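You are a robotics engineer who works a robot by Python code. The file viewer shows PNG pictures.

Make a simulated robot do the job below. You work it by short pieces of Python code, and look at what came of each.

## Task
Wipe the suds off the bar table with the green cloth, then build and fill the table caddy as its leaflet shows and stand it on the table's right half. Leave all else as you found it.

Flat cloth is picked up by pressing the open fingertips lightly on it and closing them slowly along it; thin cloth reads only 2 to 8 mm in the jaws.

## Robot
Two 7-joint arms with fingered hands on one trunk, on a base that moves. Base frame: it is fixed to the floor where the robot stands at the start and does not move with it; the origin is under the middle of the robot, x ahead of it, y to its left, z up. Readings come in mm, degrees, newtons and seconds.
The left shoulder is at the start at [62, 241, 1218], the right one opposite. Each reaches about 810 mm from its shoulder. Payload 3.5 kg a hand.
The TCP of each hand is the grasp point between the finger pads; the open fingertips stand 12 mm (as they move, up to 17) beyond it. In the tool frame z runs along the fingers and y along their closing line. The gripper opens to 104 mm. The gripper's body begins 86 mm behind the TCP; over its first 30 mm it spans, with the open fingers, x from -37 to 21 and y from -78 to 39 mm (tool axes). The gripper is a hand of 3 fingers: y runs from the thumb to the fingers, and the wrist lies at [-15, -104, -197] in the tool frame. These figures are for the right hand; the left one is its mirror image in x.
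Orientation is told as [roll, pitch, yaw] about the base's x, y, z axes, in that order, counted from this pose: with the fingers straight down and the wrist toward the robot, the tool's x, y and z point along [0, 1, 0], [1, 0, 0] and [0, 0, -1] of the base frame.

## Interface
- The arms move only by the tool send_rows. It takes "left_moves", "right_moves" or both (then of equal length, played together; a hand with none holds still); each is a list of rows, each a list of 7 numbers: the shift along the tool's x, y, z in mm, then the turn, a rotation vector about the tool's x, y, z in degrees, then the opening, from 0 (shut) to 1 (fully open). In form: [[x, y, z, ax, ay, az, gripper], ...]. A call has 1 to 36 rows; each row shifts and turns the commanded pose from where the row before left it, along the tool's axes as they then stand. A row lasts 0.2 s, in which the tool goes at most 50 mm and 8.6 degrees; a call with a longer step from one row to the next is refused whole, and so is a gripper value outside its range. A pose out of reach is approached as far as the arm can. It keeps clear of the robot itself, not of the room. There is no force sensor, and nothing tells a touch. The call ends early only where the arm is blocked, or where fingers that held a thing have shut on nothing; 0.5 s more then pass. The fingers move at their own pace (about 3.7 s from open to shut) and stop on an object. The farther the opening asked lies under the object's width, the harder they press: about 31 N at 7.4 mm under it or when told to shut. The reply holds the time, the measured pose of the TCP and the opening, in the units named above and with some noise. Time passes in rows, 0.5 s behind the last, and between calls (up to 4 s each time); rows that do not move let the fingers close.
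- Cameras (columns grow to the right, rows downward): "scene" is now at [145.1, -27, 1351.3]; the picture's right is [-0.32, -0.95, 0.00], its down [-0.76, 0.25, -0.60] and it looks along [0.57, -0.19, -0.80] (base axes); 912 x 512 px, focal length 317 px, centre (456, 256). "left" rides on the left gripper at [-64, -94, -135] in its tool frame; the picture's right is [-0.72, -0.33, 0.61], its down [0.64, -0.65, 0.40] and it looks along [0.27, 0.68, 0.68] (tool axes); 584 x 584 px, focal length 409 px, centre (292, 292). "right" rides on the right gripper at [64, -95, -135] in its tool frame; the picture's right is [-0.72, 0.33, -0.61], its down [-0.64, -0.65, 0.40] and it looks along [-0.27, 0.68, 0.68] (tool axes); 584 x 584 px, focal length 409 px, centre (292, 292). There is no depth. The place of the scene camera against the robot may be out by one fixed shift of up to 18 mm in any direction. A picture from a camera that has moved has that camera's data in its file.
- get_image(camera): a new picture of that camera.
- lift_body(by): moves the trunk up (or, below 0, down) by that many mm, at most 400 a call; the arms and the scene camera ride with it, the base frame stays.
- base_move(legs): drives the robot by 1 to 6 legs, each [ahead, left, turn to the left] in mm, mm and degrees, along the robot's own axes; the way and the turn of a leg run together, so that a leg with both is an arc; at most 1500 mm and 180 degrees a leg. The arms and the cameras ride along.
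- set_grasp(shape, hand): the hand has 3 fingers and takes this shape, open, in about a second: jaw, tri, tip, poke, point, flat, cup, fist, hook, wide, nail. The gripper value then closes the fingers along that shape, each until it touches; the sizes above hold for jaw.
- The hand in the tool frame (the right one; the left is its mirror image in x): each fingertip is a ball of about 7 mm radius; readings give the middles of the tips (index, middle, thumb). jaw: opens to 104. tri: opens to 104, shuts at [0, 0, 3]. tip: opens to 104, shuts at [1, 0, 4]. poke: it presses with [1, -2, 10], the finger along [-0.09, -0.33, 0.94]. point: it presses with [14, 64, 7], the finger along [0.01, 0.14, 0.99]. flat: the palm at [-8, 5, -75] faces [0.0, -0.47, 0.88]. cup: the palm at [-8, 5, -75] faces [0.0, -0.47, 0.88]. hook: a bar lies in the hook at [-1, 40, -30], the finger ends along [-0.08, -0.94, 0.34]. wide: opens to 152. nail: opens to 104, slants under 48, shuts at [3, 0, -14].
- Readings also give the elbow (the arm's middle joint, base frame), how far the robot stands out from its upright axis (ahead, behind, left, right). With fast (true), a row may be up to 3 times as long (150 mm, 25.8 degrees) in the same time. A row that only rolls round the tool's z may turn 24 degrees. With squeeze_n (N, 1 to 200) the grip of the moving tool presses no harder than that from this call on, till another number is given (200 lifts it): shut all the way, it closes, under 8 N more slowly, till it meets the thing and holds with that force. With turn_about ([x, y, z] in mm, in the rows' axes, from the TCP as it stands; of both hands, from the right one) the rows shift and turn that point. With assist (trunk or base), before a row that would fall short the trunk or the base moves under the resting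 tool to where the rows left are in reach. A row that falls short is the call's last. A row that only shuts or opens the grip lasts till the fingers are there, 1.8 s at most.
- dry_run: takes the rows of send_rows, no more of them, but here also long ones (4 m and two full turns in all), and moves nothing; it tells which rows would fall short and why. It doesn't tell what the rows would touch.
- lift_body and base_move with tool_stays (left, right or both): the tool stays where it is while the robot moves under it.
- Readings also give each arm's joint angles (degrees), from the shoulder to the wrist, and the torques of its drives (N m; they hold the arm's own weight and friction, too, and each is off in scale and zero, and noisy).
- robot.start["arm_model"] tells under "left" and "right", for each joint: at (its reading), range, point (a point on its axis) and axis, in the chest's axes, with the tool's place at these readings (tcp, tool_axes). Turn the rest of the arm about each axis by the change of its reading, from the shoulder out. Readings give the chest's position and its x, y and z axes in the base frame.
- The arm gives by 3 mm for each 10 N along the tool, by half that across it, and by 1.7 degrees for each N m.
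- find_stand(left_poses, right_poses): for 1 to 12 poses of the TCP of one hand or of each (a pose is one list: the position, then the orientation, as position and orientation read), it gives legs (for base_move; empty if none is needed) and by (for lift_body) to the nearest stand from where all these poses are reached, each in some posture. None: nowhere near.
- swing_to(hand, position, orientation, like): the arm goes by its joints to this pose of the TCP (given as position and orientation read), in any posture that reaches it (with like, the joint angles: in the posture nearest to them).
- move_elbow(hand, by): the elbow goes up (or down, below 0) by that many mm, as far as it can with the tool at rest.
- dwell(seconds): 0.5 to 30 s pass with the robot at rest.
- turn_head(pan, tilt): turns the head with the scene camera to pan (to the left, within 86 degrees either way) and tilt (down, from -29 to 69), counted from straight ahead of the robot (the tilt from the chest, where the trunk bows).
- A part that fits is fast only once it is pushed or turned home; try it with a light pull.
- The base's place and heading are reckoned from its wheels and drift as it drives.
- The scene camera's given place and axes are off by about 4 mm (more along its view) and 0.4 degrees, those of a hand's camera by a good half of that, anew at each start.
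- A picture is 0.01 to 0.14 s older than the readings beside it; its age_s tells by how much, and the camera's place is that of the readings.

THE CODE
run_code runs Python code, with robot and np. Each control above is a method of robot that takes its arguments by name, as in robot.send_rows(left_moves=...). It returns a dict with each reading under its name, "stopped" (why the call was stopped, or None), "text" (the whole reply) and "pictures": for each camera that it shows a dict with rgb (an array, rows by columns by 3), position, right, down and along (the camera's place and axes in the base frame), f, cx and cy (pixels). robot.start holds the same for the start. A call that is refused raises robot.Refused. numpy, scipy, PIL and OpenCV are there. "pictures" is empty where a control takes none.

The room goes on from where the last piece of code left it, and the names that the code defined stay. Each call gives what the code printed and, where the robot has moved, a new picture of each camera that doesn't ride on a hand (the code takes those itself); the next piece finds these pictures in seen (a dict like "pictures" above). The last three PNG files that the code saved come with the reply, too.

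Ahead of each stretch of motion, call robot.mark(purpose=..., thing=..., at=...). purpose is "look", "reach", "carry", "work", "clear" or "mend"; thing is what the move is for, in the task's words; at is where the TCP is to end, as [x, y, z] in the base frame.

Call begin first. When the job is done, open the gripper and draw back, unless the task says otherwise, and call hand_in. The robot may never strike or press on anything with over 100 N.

Request:
begin()

```text
The code runs in /workdir/runs/start0.
clock: 0.0
left_position: [400.1, 88.5, 954.1]
left_orientation: [0.0, -0.1, 0.0]
left_finger_gap: 103.8
left_shape: jaw
left_fingertips: [[-6.0, 58.4, 3.3], [10.9, 58.3, 4.5], [-0.8, -58.5, 2.3]]
left_joint angles: [20.3, -3.1, -31.5, 134.4, -16.0, -114.7, 21.6]
left_joint torques: [6.8, -3.23, 0.29, 3.49, -0.18, 0.35, -0.03]
left_elbow: [156.0, 208.3, 933.2]
right_position: [410.9, -349.2, 969.0]
right_orientation: [0.0, 0.0, -0.1]
right_finger_gap: 103.5
right_shape: jaw
right_fingertips: [[6.7, 57.7, 3.2], [-10.7, 58.5, 3.6], [0.4, -58.8, 2.7]]
right_joint angles: [5.5, 57.1, 6.4, 134.0, 46.8, -84.7, 32.8]
right_joint torques: [5.22, 7.22, 4.74, 1.59, -0.17, 0.56, -0.05]
right_elbow: [86.6, -495.6, 1055.9]
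trunk travel left (down, up): [-315.0, 440.0]
robot x, y, heading: [-2.8, -6.0, 0.2]
stands out: [489.0, 240.0, 300.0, 573.0]
chest position: [41.5, -0.0, 1220.4]
chest axes: [[0.9933, 0.0, -0.116], [0.0, 1.0, 0.0], [0.116, 0.0, 0.9933]]
head pan, tilt: [-18.4, 53.1]
at 0 s; pictures: scene
```

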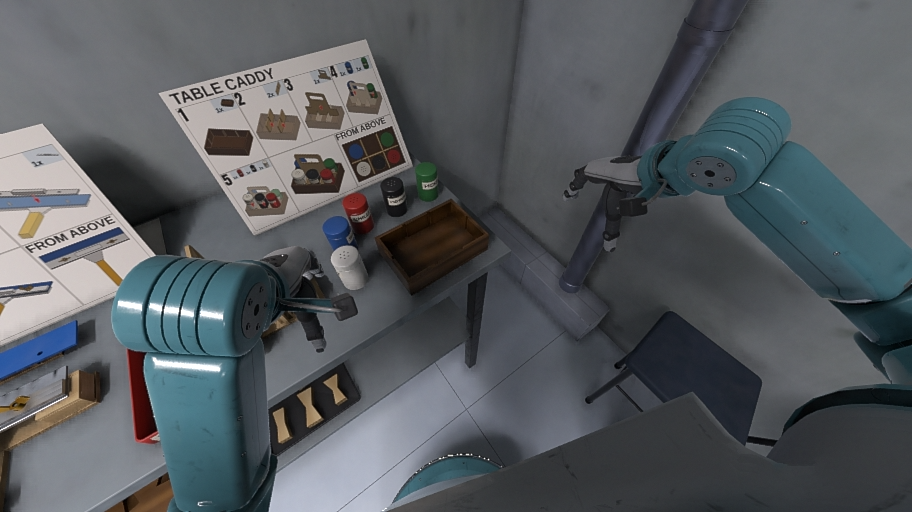

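```python
from PIL import Image
import json, os
print(robot.start.keys())
print(robot.start['text'])
print(json.dumps(robot.start['arm_model'],default=lambda o:o.tolist()))
def shot(cam,name=None,scale=1):
    r=robot.get_image(camera=cam)
    p=r['pictures'][cam]
    if name:
        im=Image.fromarray(p['rgb'])
        if scale!=1: im=im.resize((int(im.width*scale),int(im.height*scale)),Image.LANCZOS)
        im.save(name)
    return p
def crop(p,box,name,scale=4):
    im=Image.fromarray(p['rgb']).crop(box)
    im.resize((int(im.width*scale),int(im.height*scale)),Image.LANCZOS).save(name)
s0=shot('scene'); print({k:v for k,v in s0.items() if k!='rgb'})
crop(s0,(150,30,450,250),'a.png',4)
l0=shot('left','l.png',1.5); r0=shot('right','r.png',1.5)
print({k:v for k,v in l0.items() if k!='rgb'})
```

```text
dict_keys(['stopped', 'text', 'clock', 'left_position', 'left_orientation', 'left_finger_gap', 'left_shape', 'left_fingertips', 'left_joint angles', 'left_joint torques', 'left_elbow', 'right_position', 'right_orientation', 'right_finger_gap', 'right_shape', 'right_fingertips', 'right_joint angles', 'right_joint torques', 'right_elbow', 'trunk travel left (down, up)', 'robot x, y, heading', 'stands out', 'chest position', 'chest axes', 'head pan, tilt', 'pictures', 'arm_model'])
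clock: 0.0
left_position: [400.1, 88.5, 954.1]
left_orientation: [0.0, -0.1, 0.0]
left_finger_gap: 103.8
left_shape: jaw
left_fingertips: [[-6.0, 58.4, 3.3], [10.9, 58.3, 4.5], [-0.8, -58.5, 2.3]]
left_joint angles: [20.3, -3.1, -31.5, 134.4, -16.0, -114.7, 21.6]
left_joint torques: [6.8, -3.23, 0.29, 3.49, -0.18, 0.35, -0.03]
left_elbow: [156.0, 208.3, 933.2]
right_position: [410.9, -349.2, 969.0]
right_orientation: [0.0, 0.0, -0.1]
right_finger_gap: 103.5
right_shape: jaw
right_fingertips: [[6.7, 57.7, 3.2], [-10.7, 58.5, 3.6], [0.4, -58.8, 2.7]]
right_joint angles: [5.5, 57.1, 6.4, 134.0, 46.8, -84.7, 32.8]
right_joint torques: [5.22, 7.22, 4.74, 1.59, -0.17, 0.56, -0.05]
right_elbow: [86.6, -495.6, 1055.9]
trunk travel left (down, up): [-315.0, 440.0]
robot x, y, heading: [-2.8, -6.0, 0.2]
stands out: [489.0, 240.0, 300.0, 573.0]
chest position: [41.5, -0.0, 1220.4]
chest axes: [[0.9933, 0.0, -0.116], [0.0, 1.0, 0.0], [0.116, 0.0, 0.9933]]
head pan, tilt: [-18.4, 53.1]
{"left": {"at": [20.34, -3.15, -31.46, 134.36, -15.96, -114.73, 21.59], "range": [[-66.0, 170.0], [-23.0, 147.0], [-147.0, 147.0], [2.0, 144.0], [-164.0, 164.0], [-115.0, 115.0], [-172.0, 172.0]], "point": [[20.0, 173.5, 0.0], [20.0, 240.5, 0.0], [51.4, 235.5, -84.7], [147.4, 209.0, -273.1], [199.1, 167.6, -206.9], [260.0, 104.3, -39.2], [298.0, 104.3, -79.0]], "axis": [[0.0, -1.0, 0.0], [0.9376, 0.0, 0.3476], [-0.3471, 0.0549, 0.9362], [-0.5057, -0.8517, -0.1375], [-0.3221, 0.3342, -0.8857], [-0.2662, -0.9298, -0.2541], [-0.6905, 0.0, 0.7234]], "slides": [false, false, false, false, false, false, false], "tcp": [386.7, 89.2, -223.0], "tool_axes": [[0.0, 1.0, 0.0], [0.9932, 0.0, 0.1161], [0.1161, 0.0, -0.9932]]}, "right": {"at": [5.46, 57.14, 6.44, 133.97, 46.75, -84.67, 32.78], "range": [[-66.0, 170.0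], [-23.0, 147.0], [-147.0, 147.0], [2.0, 144.0], [-164.0, 164.0], [-115.0, 115.0], [-172.0, 172.0]], "point": [[20.0, -173.5, 0.0], [20.0, -240.5, 0.0], [24.7, -316.5, -48.9], [63.7, -495.6, -157.5], [144.0, -466.2, -119.4], [270.8, -364.0, -22.8], [308.7, -364.0, -62.5]], "axis": [[0.0, -1.0, 0.0], [-0.9955, 0.0, -0.0951], [0.0516, -0.84, -0.5401], [-0.1911, -0.5391, 0.8203], [0.6696, 0.5394, 0.5105], [0.3918, -0.8405, 0.3742], [0.6904, -0.0002, -0.7234]], "slides": [false, false, false, false, false, false, false], "tcp": [397.4, -349.0, -206.6], "tool_axes": [[-0.0002, 1.0, -0.0004], [0.9932, 0.0002, 0.116], [0.116, -0.0004, -0.9932]]}}
{'position': array([ 145.1,  -27. , 1351.3]), 'right': array([-0.3151, -0.9491,  0.    ]), 'down': array([-0.759 ,  0.2519, -0.6004]), 'along': array([ 0.5698, -0.1892, -0.7997]), 'f': 317.0, 'cx': 456.0, 'cy': 256.0, 'age_s': 0.038}
{'position': array([ 305.8,   24.8, 1088.7]), 'right': array([-0.3264, -0.7192, -0.6134]), 'down': array([-0.6521,  0.6411, -0.4048]), 'along': array([ 0.6843,  0.2679, -0.6782]), 'f': 408.8, 'cx': 292.0, 'cy': 292.0, 'age_s': 0.031}
at 0 s; pictures: a.png, l.png, r.png
```

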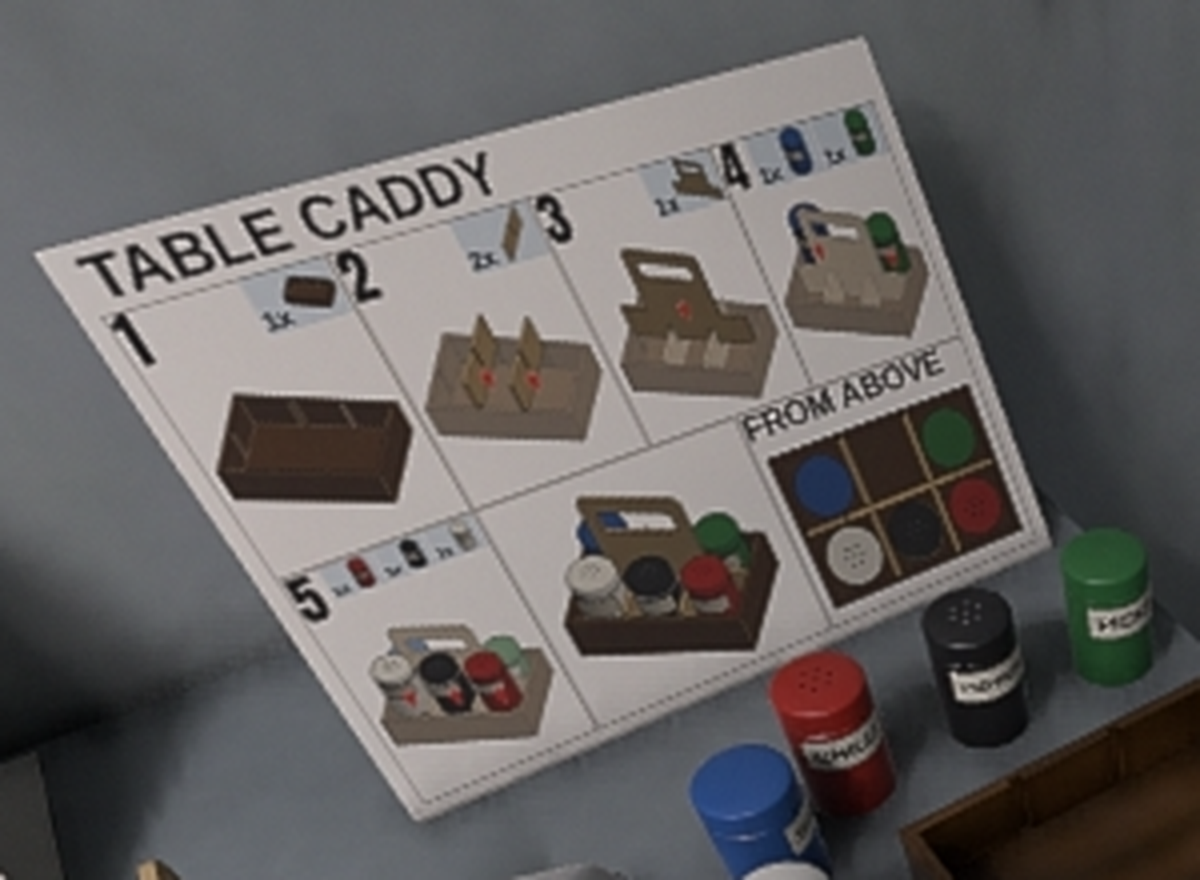

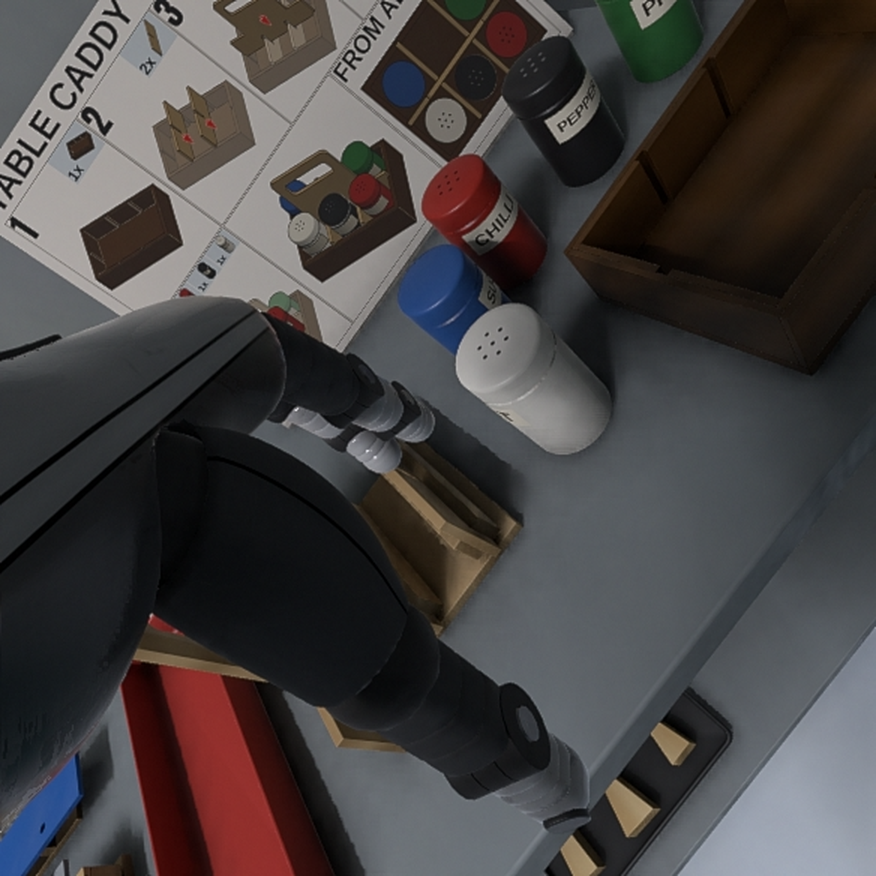

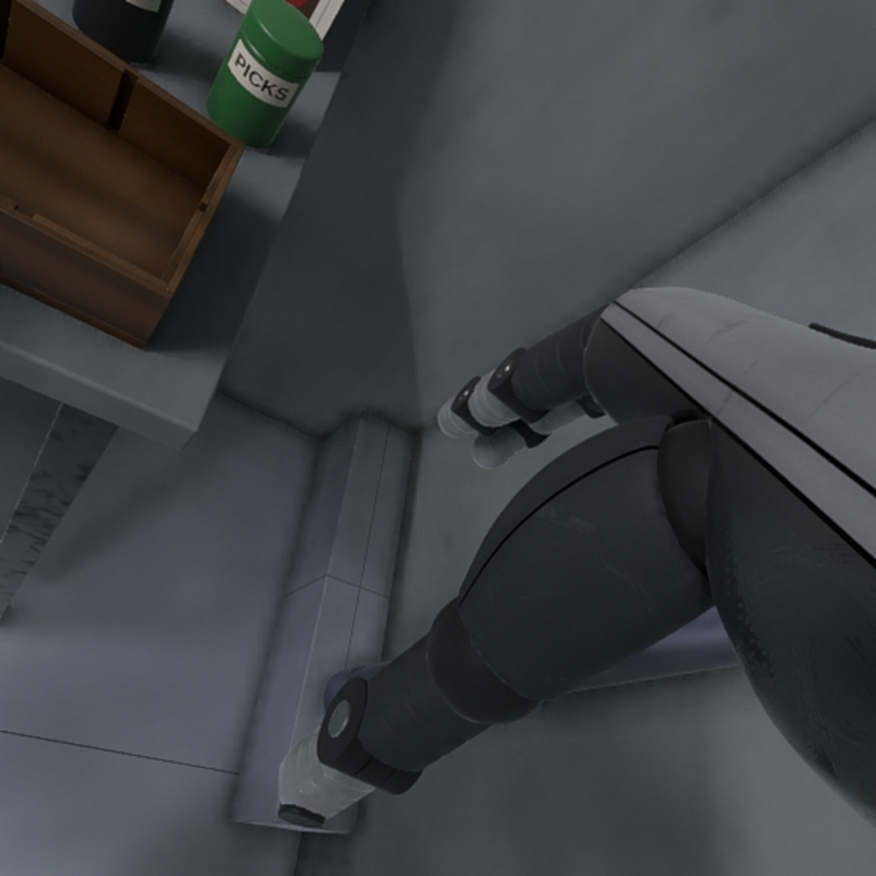

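```python
robot.mark(purpose="look",thing="bar table and green cloth",at=[400,88,954])
r=robot.turn_head(pan=40,tilt=40)
s1=shot('scene','a.png',1.5)
r=robot.turn_head(pan=86,tilt=25)
s2=shot('scene','b.png',1.5)
print(r['text'])
```

```text
clock: 3.2
left_position: [400.2, 88.5, 954.1]
left_orientation: [0.0, -0.1, 0.0]
left_finger_gap: 103.8
left_shape: jaw
left_fingertips: [[-6.0, 58.4, 3.3], [10.9, 58.3, 4.5], [-0.8, -58.5, 2.3]]
left_joint angles: [20.3, -3.1, -31.5, 134.4, -16.0, -114.7, 21.6]
left_joint torques: [6.86, -3.06, 0.31, 3.48, -0.18, 0.35, -0.03]
left_elbow: [156.0, 208.3, 933.2]
right_position: [410.9, -349.2, 969.0]
right_orientation: [0.0, 0.0, -0.1]
right_finger_gap: 103.5
right_shape: jaw
right_fingertips: [[6.7, 57.7, 3.2], [-10.7, 58.5, 3.6], [0.4, -58.8, 2.7]]
right_joint angles: [5.5, 57.1, 6.4, 134.0, 46.7, -84.7, 32.8]
right_joint torques: [5.21, 7.35, 4.9, 1.44, -0.19, 0.56, -0.03]
right_elbow: [86.6, -495.6, 1055.9]
trunk travel left (down, up): [-315.0, 440.0]
robot x, y, heading: [-2.8, -6.0, 0.2]
stands out: [489.0, 240.0, 300.0, 573.0]
chest position: [41.4, -0.0, 1220.4]
chest axes: [[0.9933, 0.0, -0.116], [0.0, 1.0, 0.0], [0.116, 0.0, 0.9933]]
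head pan, tilt: [85.9, 25.0]
at 3 s; pictures: scene, a.png, b.png
```

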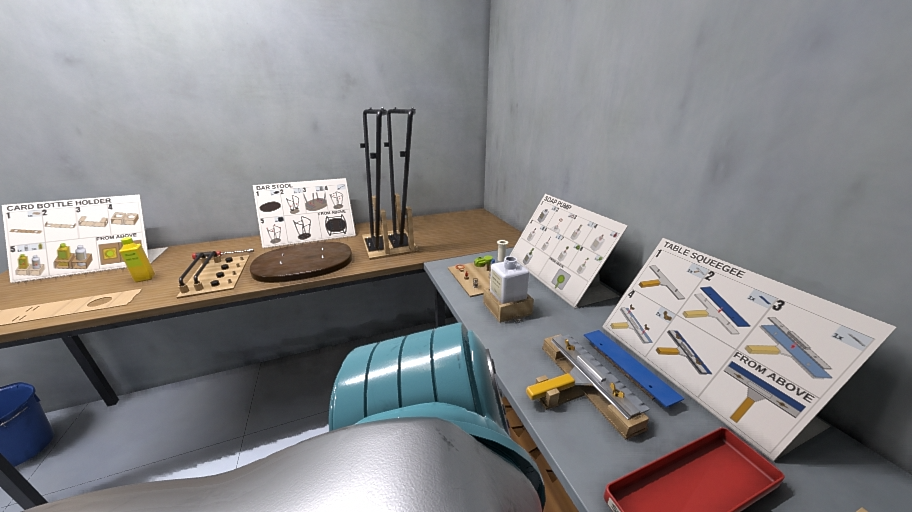

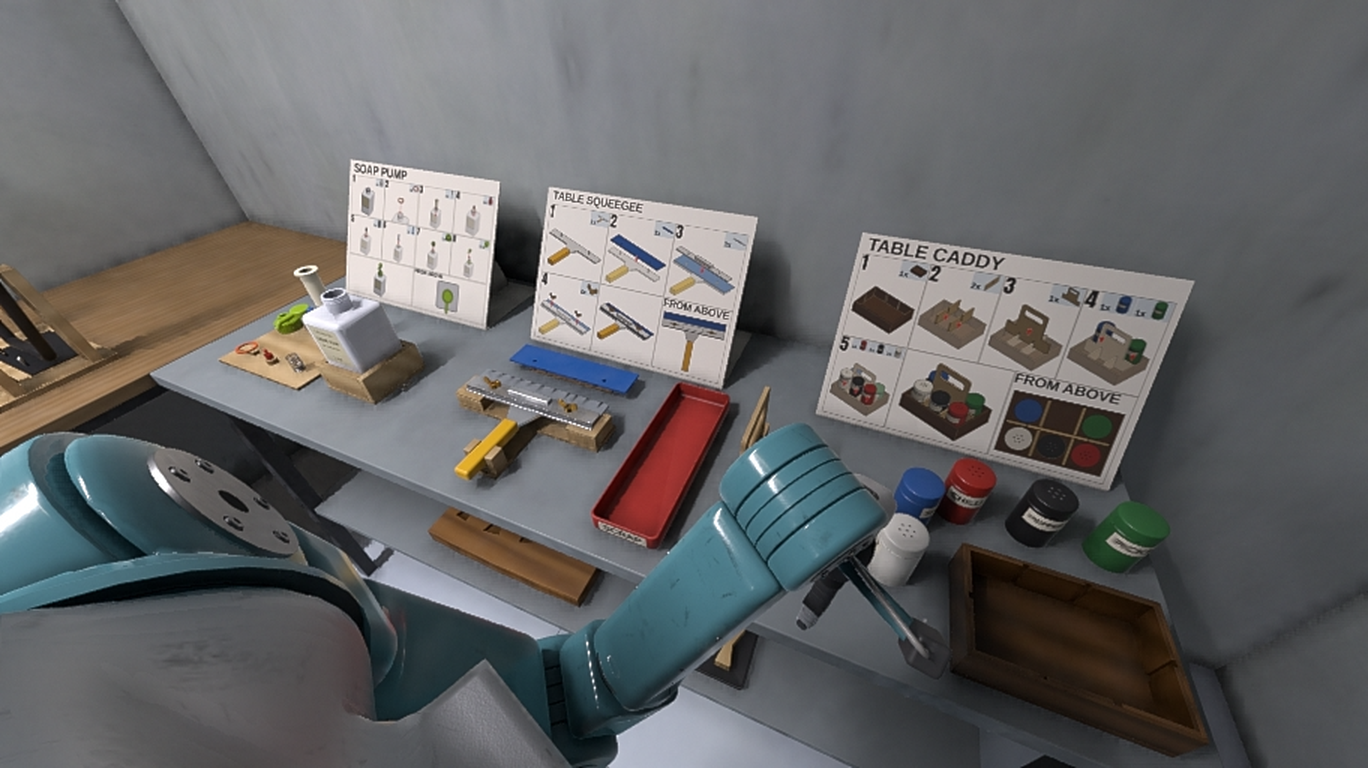

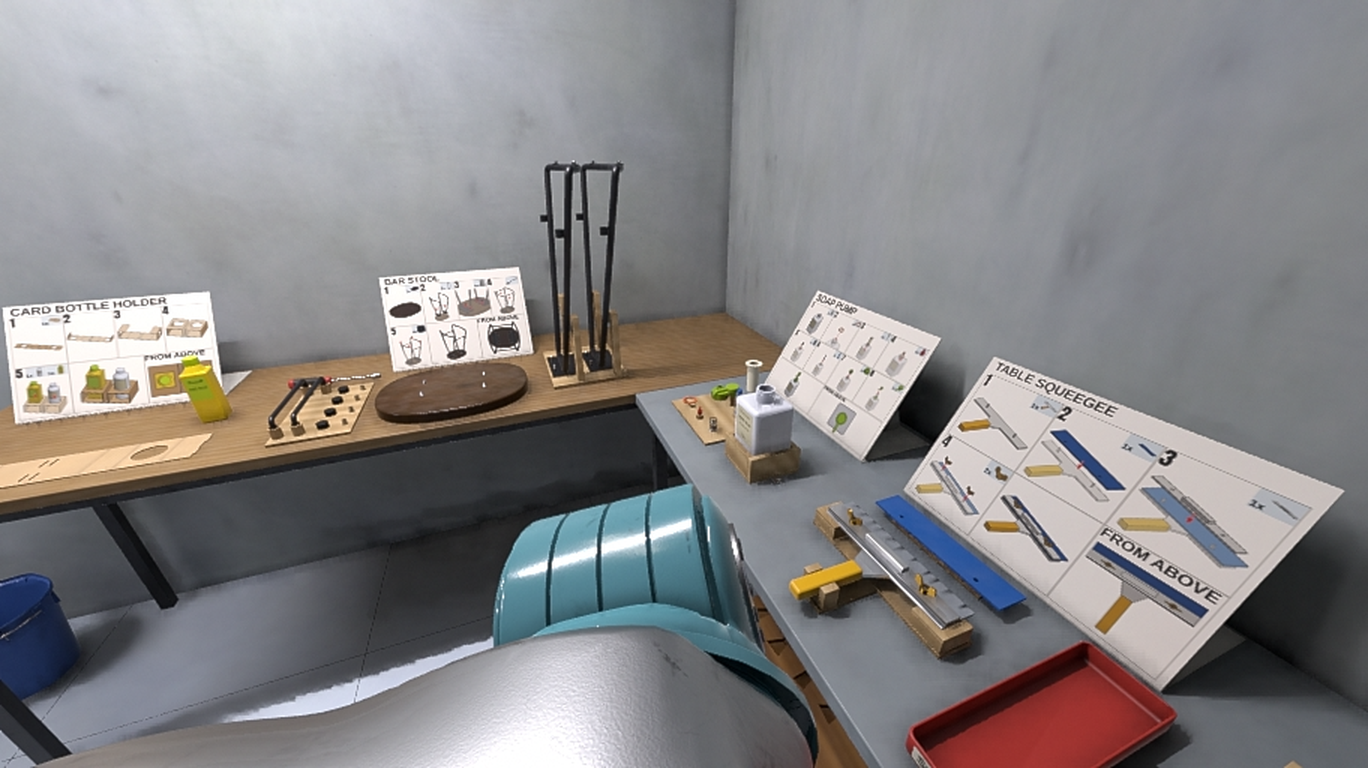

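```python
robot.mark(purpose="look",thing="bar table and green cloth",at=[400,88,954])
r=robot.turn_head(pan=-86,tilt=30)
s3=shot('scene','a.png',1.5)
for s in (s1,s2,s3): print({k:v for k,v in s.items() if k!='rgb'})
```

```text
{'position': array([ 140.3,   63.9, 1372.4]), 'right': array([ 0.6417, -0.7669,  0.    ]), 'down': array([-0.494 , -0.4133, -0.765 ]), 'along': array([ 0.5867,  0.4909, -0.6441]), 'f': 317.0, 'cx': 456.0, 'cy': 256.0, 'age_s': 0.046}
{'position': array([  71.6,  109.3, 1400.2]), 'right': array([ 0.9975, -0.0708,  0.    ]), 'down': array([-0.0299, -0.4211, -0.9065]), 'along': array([ 0.0642,  0.9042, -0.4222]), 'f': 317.0, 'cx': 456.0, 'cy': 256.0, 'age_s': 0.039}
{'position': array([  71.4, -106.9, 1390.8]), 'right': array([-0.9975, -0.0706,  0.    ]), 'down': array([-0.0352,  0.4977, -0.8666]), 'along': array([ 0.0612, -0.8645, -0.499 ]), 'f': 317.0, 'cx': 456.0, 'cy': 256.0, 'age_s': 0.03}
at 6 s; pictures: scene, a.png
```

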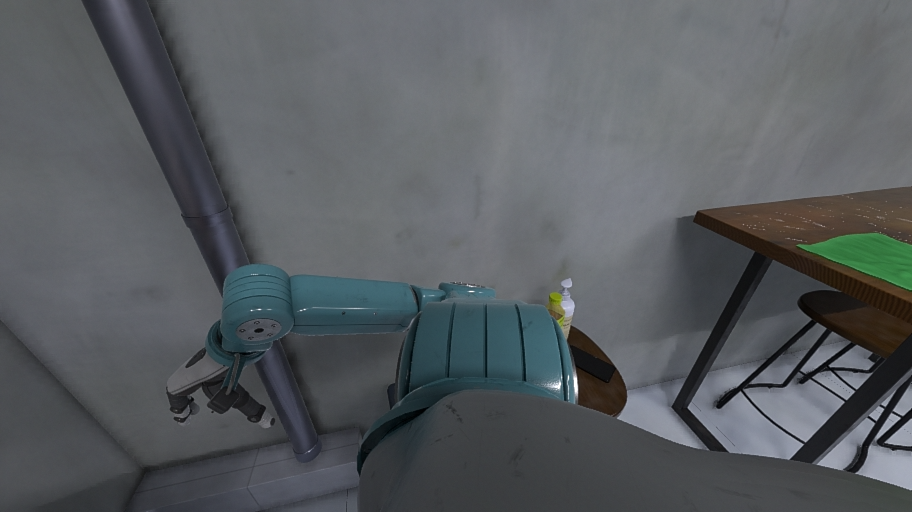

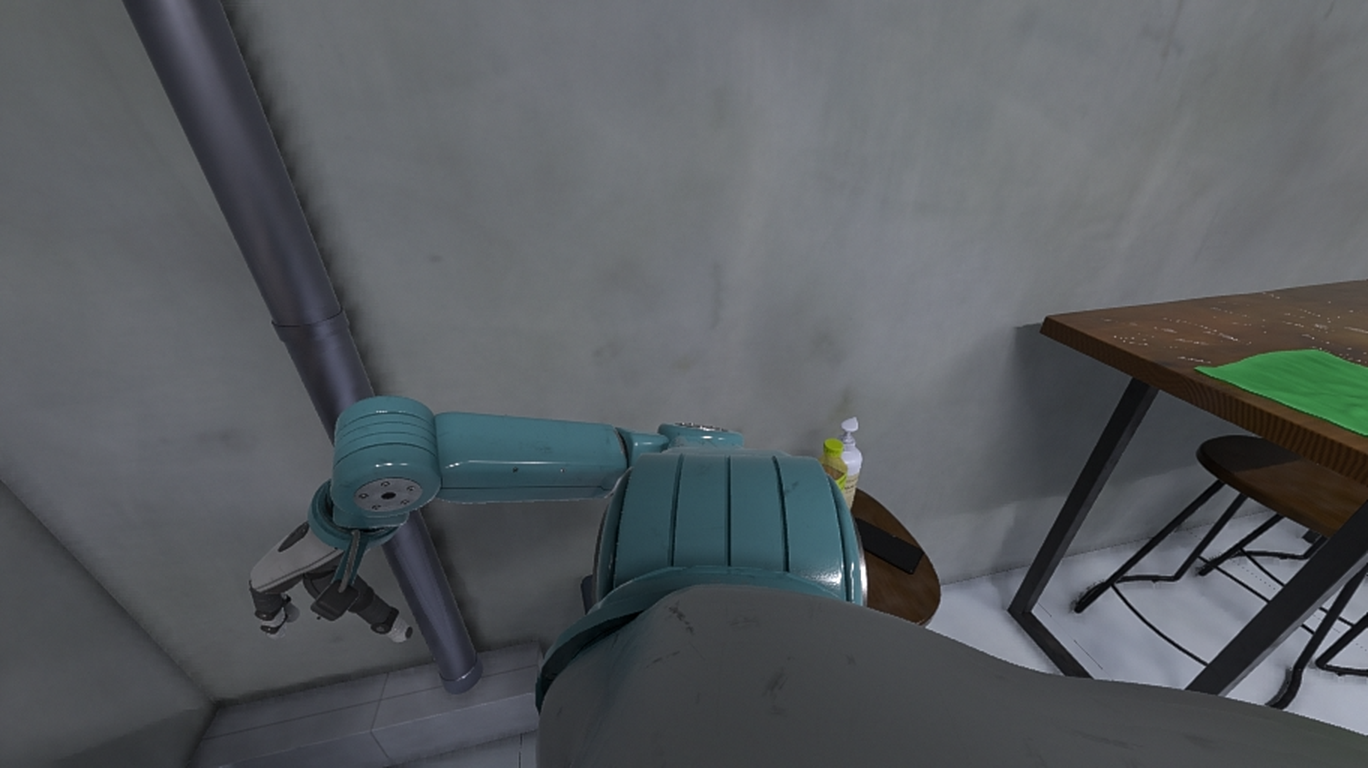

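```python
np.set_printoptions(precision=1,suppress=True)
def ray(p,u,v):
    d=np.array(p['along'])+np.array(p['right'])*(u-p['cx'])/p['f']+np.array(p['down'])*(v-p['cy'])/p['f']
    return np.array(p['position'],float),d/np.linalg.norm(d)
def onz(p,u,v,z):
    o,d=ray(p,u,v); return o+d*(z-o[2])/d[2]
def proj(p,X):
    d=np.array(X,float)-p['position']; z=d@p['along']
    return np.stack([p['cx']+p['f']*(d@p['right'])/z,p['cy']+p['f']*(d@p['down'])/z],-1)
def tri(*obs):
    A=np.zeros((3,3));b=np.zeros(3);rs=[]
    for p,u,v in obs:
        o,d=ray(p,u,v);M=np.eye(3)-np.outer(d,d);A+=M;b+=M@o;rs.append((o,M))
    X=np.linalg.solve(A,b)
    return X,[round(float(np.linalg.norm(M@(X-o))),1) for o,M in rs]
print('leg foot',onz(s3,673,408,0),onz(s3,720,452,0))
print('wall',onz(s3,630,389,0),onz(s3,800,352,0))
print('stool feet',onz(s3,720,405,0),onz(s3,853,470,0),onz(s3,802,381,0))
for z in (1000,1050,1100):
    print(z,onz(s3,697,211,z),onz(s3,912,187,z),onz(s3,912,291,z),onz(s3,798,246,z),onz(s3,872,233,z))
for z in (600,700,750): print('stool',onz(s3,626,395,z),onz(s3,575,328,z))
print('bench corner',tri((s0,511,247),(r0,195/1.5,432/1.5)))
print('box corner',tri((s0,375,238),(l0,567/1.5,250/1.5),(s1,964/1.5,544/1.5)))
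print('chair',[onz(s0,u,v,450) for u,v in((668,311),(761,381),(627,361),(750,440))], onz(s0,588,402,0),onz(s0,618,364,0))
print('left',onz(s2,110,404,0),onz(s2,425,262,800),onz(s2,0,335,750))
crop(s3,(672,160,912,340),'a.png',5)
```

```text
leg foot [ -899.6 -1132.2     0. ] [-992.1 -934.2    0. ]
wall [ -736.5 -1226.6     0. ] [-1813.4 -1550.6     0. ]
stool feet [-1134.9 -1164.8     0. ] [-1483.3  -898.4     0. ] [-1651.4 -1339.9     0. ]
1000 [ -648.  -1134.7  1000. ] [-1648.6 -1459.7  1000. ] [-833.9 -705.6 1000. ] [-768.6 -899.3 1000. ] [-1044.5  -996.9  1000. ]
1050 [ -556.  -1003.2  1050. ] [-1428.6 -1286.6  1050. ] [-718.1 -629.  1050. ] [-661.2 -797.9 1050. ] [-901.7 -883.1 1050. ]
1100 [-463.9 -871.7 1100. ] [-1208.5 -1113.5  1100. ] [-602.2 -552.4 1100. ] [-553.7 -696.5 1100. ] [-758.9 -769.2 1100. ]
stool [-368.7 -722.4  600. ] [-293.7 -991.   600. ]
stool [-313.  -644.6  700. ] [-247.5 -879.2  700. ]
stool [-285.2 -605.6  750. ] [-224.4 -823.3  750. ]
bench corner (array([ 507.2, -276.4,  808.7]), [8.3, 8.3])
box corner (array([626.8,  -1.2, 820.6]), [1.5, 5.5, 4.4])
chair [array([ 371.8, -805. ,  450. ]), array([ 116.7, -899.2,  450. ]), array([ 279.1, -584.6,  450. ]), array([  17.2, -751.7,  450. ])] [ 256.9 -615.1    0. ] [ 347.2 -818.7    0. ]
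left [-1648.4  1409.2     0. ] [  25.3 1343.1  800. ] [-1311.   1013.3   750. ]
at 6 s; pictures: a.png
```

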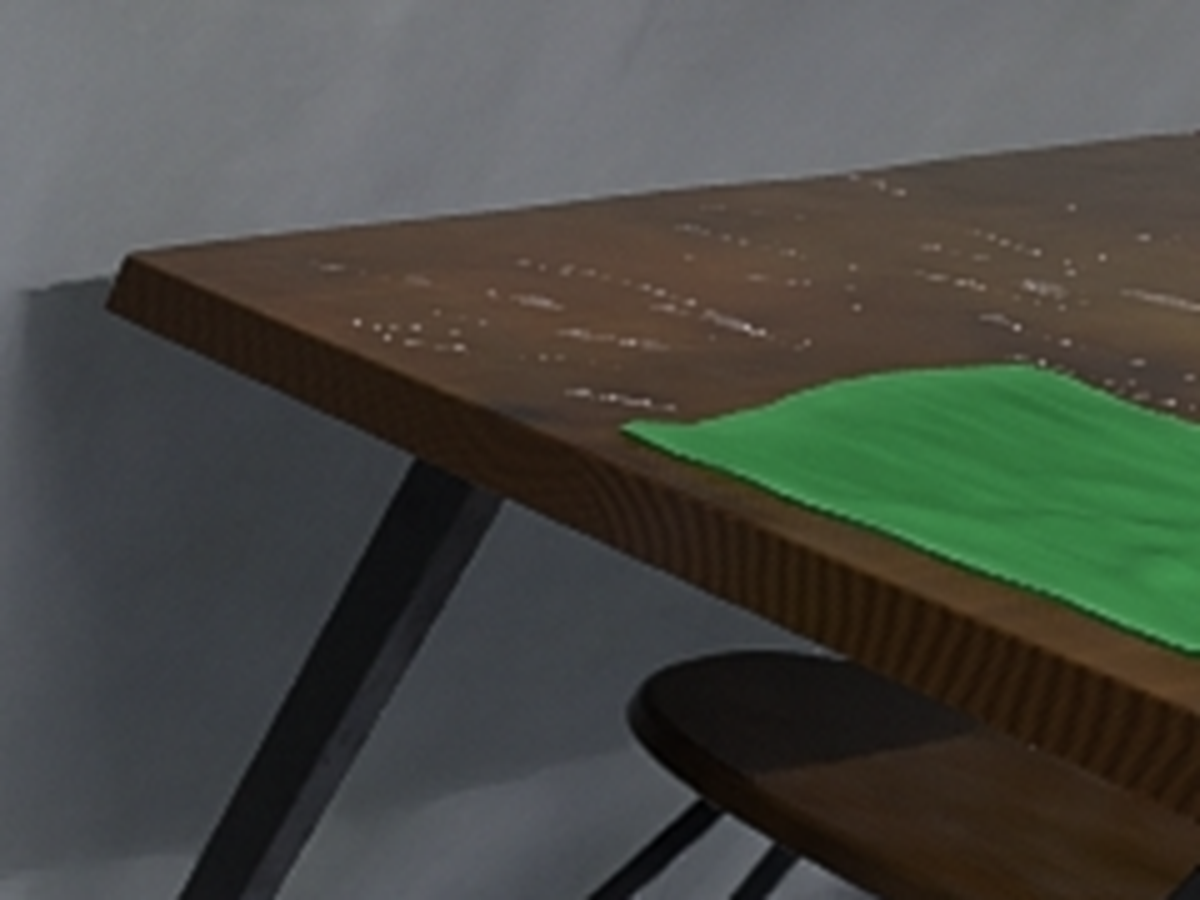

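```python
robot.mark(purpose="reach",thing="green cloth",at=[-900,-700,1150])
r=robot.lift_body(by=200)
s4=shot('scene')
l1=shot('left','l.png',1.5); r1=shot('right','r.png',1.5)
r=robot.base_move(legs=[[-150,0,-70]])
print(r['text'])
s5=shot('scene','a.png',1.5)
```

```text
clock: 12.7
left_position: [114.4, -256.0, 1154.9]
left_orientation: [0.1, 0.0, -68.2]
left_finger_gap: 103.8
left_shape: jaw
left_fingertips: [[-6.0, 58.4, 3.3], [10.9, 58.3, 4.5], [-0.8, -58.5, 2.3]]
left_joint angles: [19.9, -1.4, -29.7, 127.5, -10.9, -111.8, 24.0]
left_joint torques: [7.54, -2.62, 1.02, 3.76, -0.16, 0.38, -0.02]
left_elbow: [140.2, 26.3, 1141.4]
right_position: [-288.0, -428.9, 1169.2]
right_orientation: [0.1, 0.0, -68.2]
right_finger_gap: 103.4
right_shape: jaw
right_fingertips: [[6.7, 57.7, 3.2], [-10.7, 58.5, 3.6], [0.4, -58.8, 2.7]]
right_joint angles: [10.9, 58.8, -4.8, 126.8, 46.7, -81.9, 33.5]
right_joint torques: [6.92, 7.36, 4.98, 1.38, -0.22, 0.45, -0.04]
right_elbow: [-550.9, -178.1, 1269.5]
trunk travel left (down, up): [-515.0, 239.0]
robot x, y, heading: [-120.6, 82.4, -68.2]
stands out: [489.0, 240.0, 301.0, 575.0]
chest position: [-115.2, 77.2, 1421.6]
chest axes: [[0.3707, -0.9286, -0.019], [0.9287, 0.3707, -0.0002], [0.0072, -0.0175, 0.9998]]
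head pan, tilt: [-86.0, 29.9]
at 13 s; pictures: scene, l.png, r.png, a.png
```

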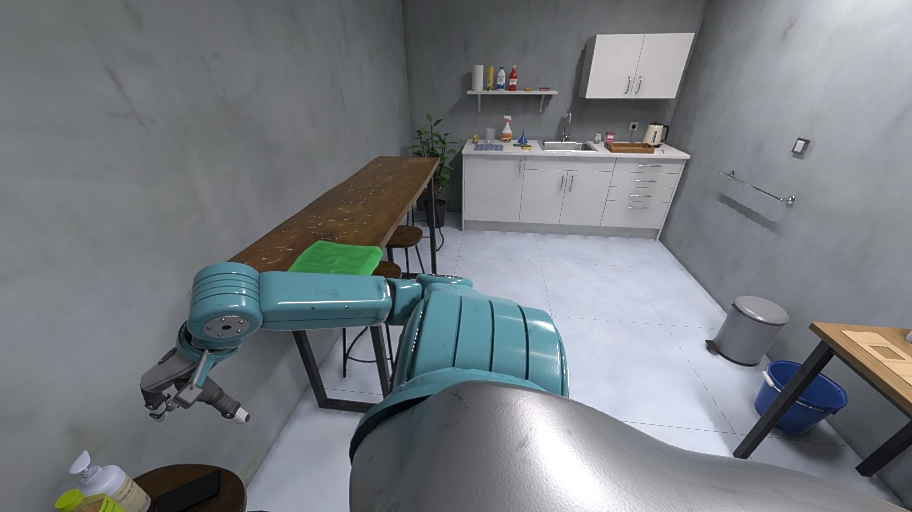

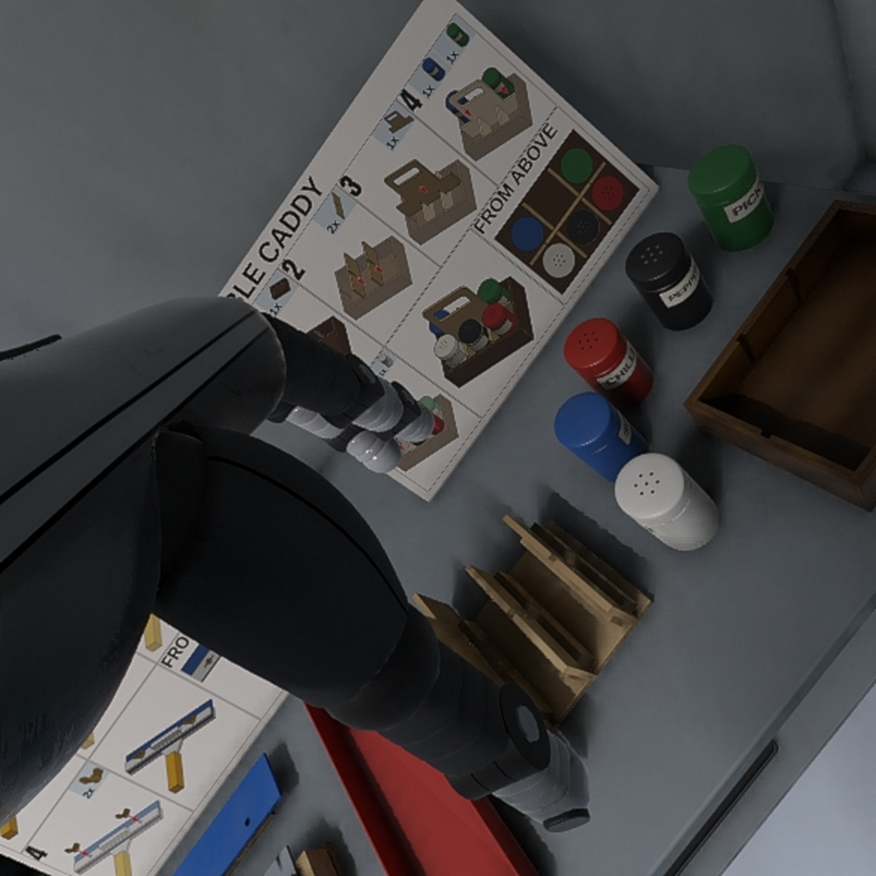

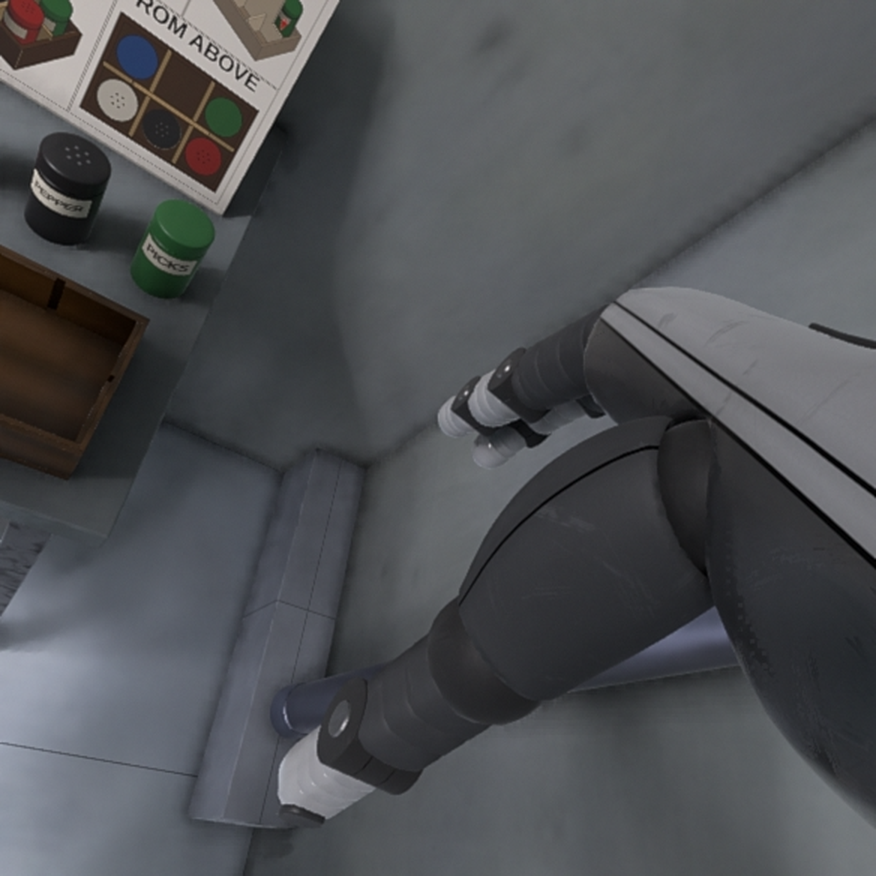

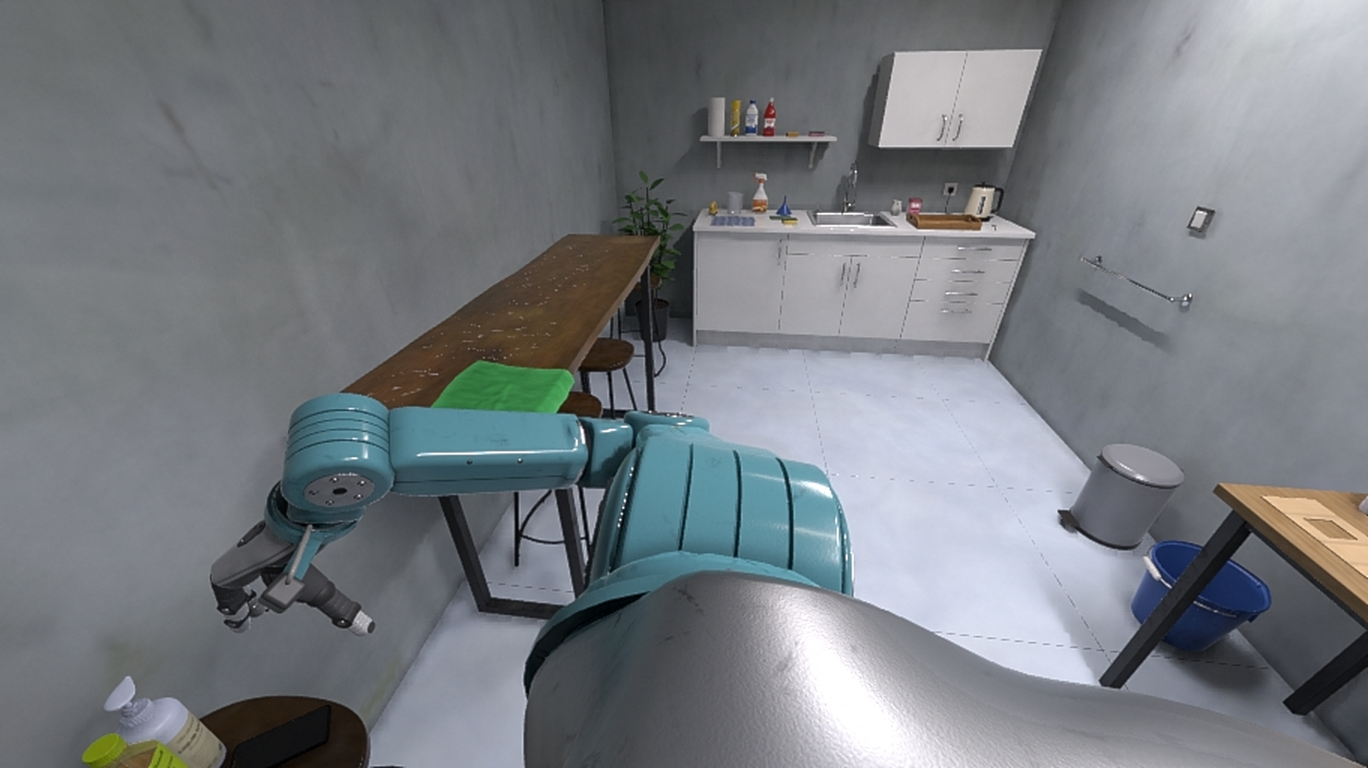

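```python
crop(s5,(220,140,460,300),'a.png',6)
print('cloth corner',tri((s3,878,233),(s5,320,240)))
print('foot',tri((s3,673,408),(s5,319,408)), onz(s5,319,408,0))
for z in (950,1000,1050):
    print(z,[onz(s5,u,v,z) for u,v in ((379,156),(439,158),(383,248),(230,259))])
print(onz(s5,435,277,0),onz(s5,735,457,0),onz(s5,812,323,750),onz(s5,462,230,0),onz(s5,659,240,0))
```

```text
cloth corner (array([-951. , -914.2, 1040.5]), [3.6, 3.6])
foot (array([ -807.4, -1036.3,   133.1]), [1.9, 1.9]) [ -862.6 -1135.1     0. ]
950 [array([-2533. , -1875.7,   950. ]), array([-2699.3, -1352.8,   950. ]), array([-1137.7,  -776.6,   950. ]), array([ -796.5, -1270.5,   950. ])]
1000 [array([-2352. , -1728.3,  1000. ]), array([-2505.3, -1246.1,  1000. ]), array([-1065.2,  -714.7,  1000. ]), array([ -750.5, -1170.2,  1000. ])]
1050 [array([-2170.9, -1580.9,  1050. ]), array([-2311.3, -1139.4,  1050. ]), array([-992.8, -652.8, 1050. ]), array([ -704.6, -1069.9,  1050. ])]
[-2272.6 -1191.4     0. ] [-1541.   858.    -0.] [-1656.9   858.    750. ] [-3279.4 -1389.2     0. ] [-3991.9   677.3     0. ]
at 13 s; pictures: a.png
```

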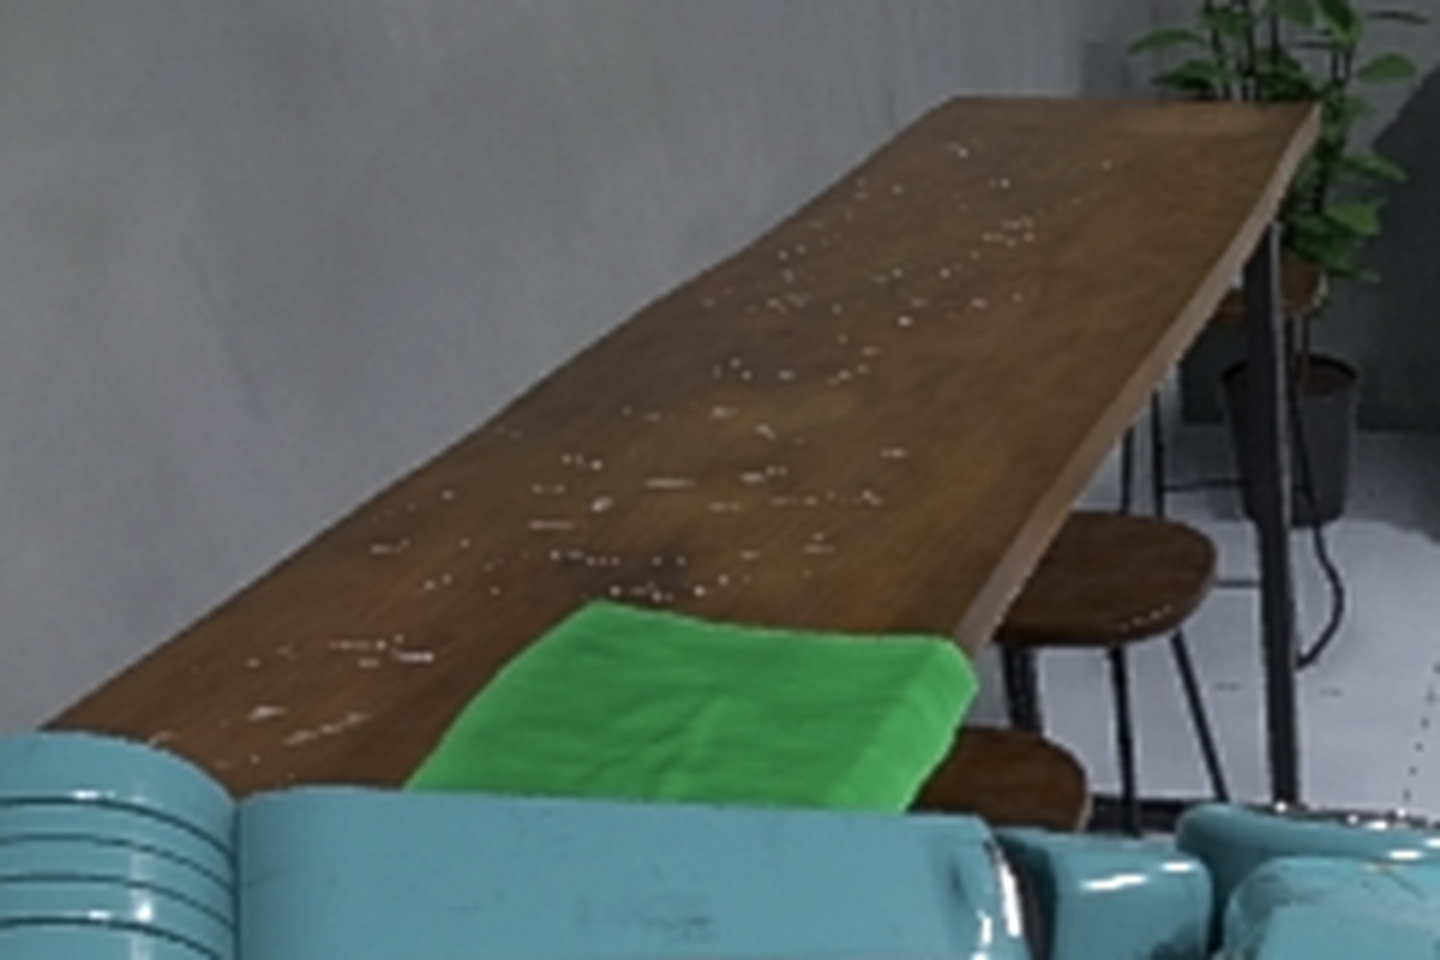

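```python
robot.mark(purpose="reach",thing="green cloth",at=[-850,-720,1250])
r=robot.lift_body(by=120)
r=robot.base_move(legs=[[0,-1130,-1.8]])
r=robot.turn_head(pan=0,tilt=45)
print(r['text'])
s6=shot('scene','a.png',1.5)
l2=shot('left','l.png',1.5); r2=shot('right','r.png',1.5)
```

```text
clock: 22.5
left_position: [-930.5, -658.4, 1274.1]
left_orientation: [-0.1, -0.1, -69.6]
left_finger_gap: 103.8
left_shape: jaw
left_fingertips: [[-6.0, 58.4, 3.3], [10.9, 58.3, 4.5], [-0.8, -58.5, 2.3]]
left_joint angles: [19.6, -1.4, -29.2, 126.3, -10.4, -111.1, 24.0]
left_joint torques: [8.12, -2.82, 0.89, 3.72, -0.19, 0.35, -0.03]
left_elbow: [-895.9, -373.5, 1265.9]
right_position: [-1337.7, -822.3, 1289.8]
right_orientation: [0.0, 0.0, -69.6]
right_finger_gap: 103.4
right_shape: jaw
right_fingertips: [[6.7, 57.7, 3.2], [-10.7, 58.5, 3.6], [0.4, -58.8, 2.7]]
right_joint angles: [12.3, 61.0, -8.3, 125.5, 47.4, -79.8, 35.0]
right_joint torques: [6.56, 7.28, 5.04, 1.31, -0.18, 0.55, -0.07]
right_elbow: [-1596.8, -566.2, 1399.7]
trunk travel left (down, up): [-635.0, 119.0]
robot x, y, heading: [-1153.5, -315.4, -69.5]
stands out: [489.0, 240.0, 300.0, 580.0]
chest position: [-1153.4, -315.3, 1541.2]
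chest axes: [[0.3481, -0.9375, -0.003], [0.9375, 0.3481, 0.0], [0.0011, -0.0028, 1.0]]
head pan, tilt: [0.0, 44.9]
at 22 s; pictures: scene, a.png, l.png, r.png
```

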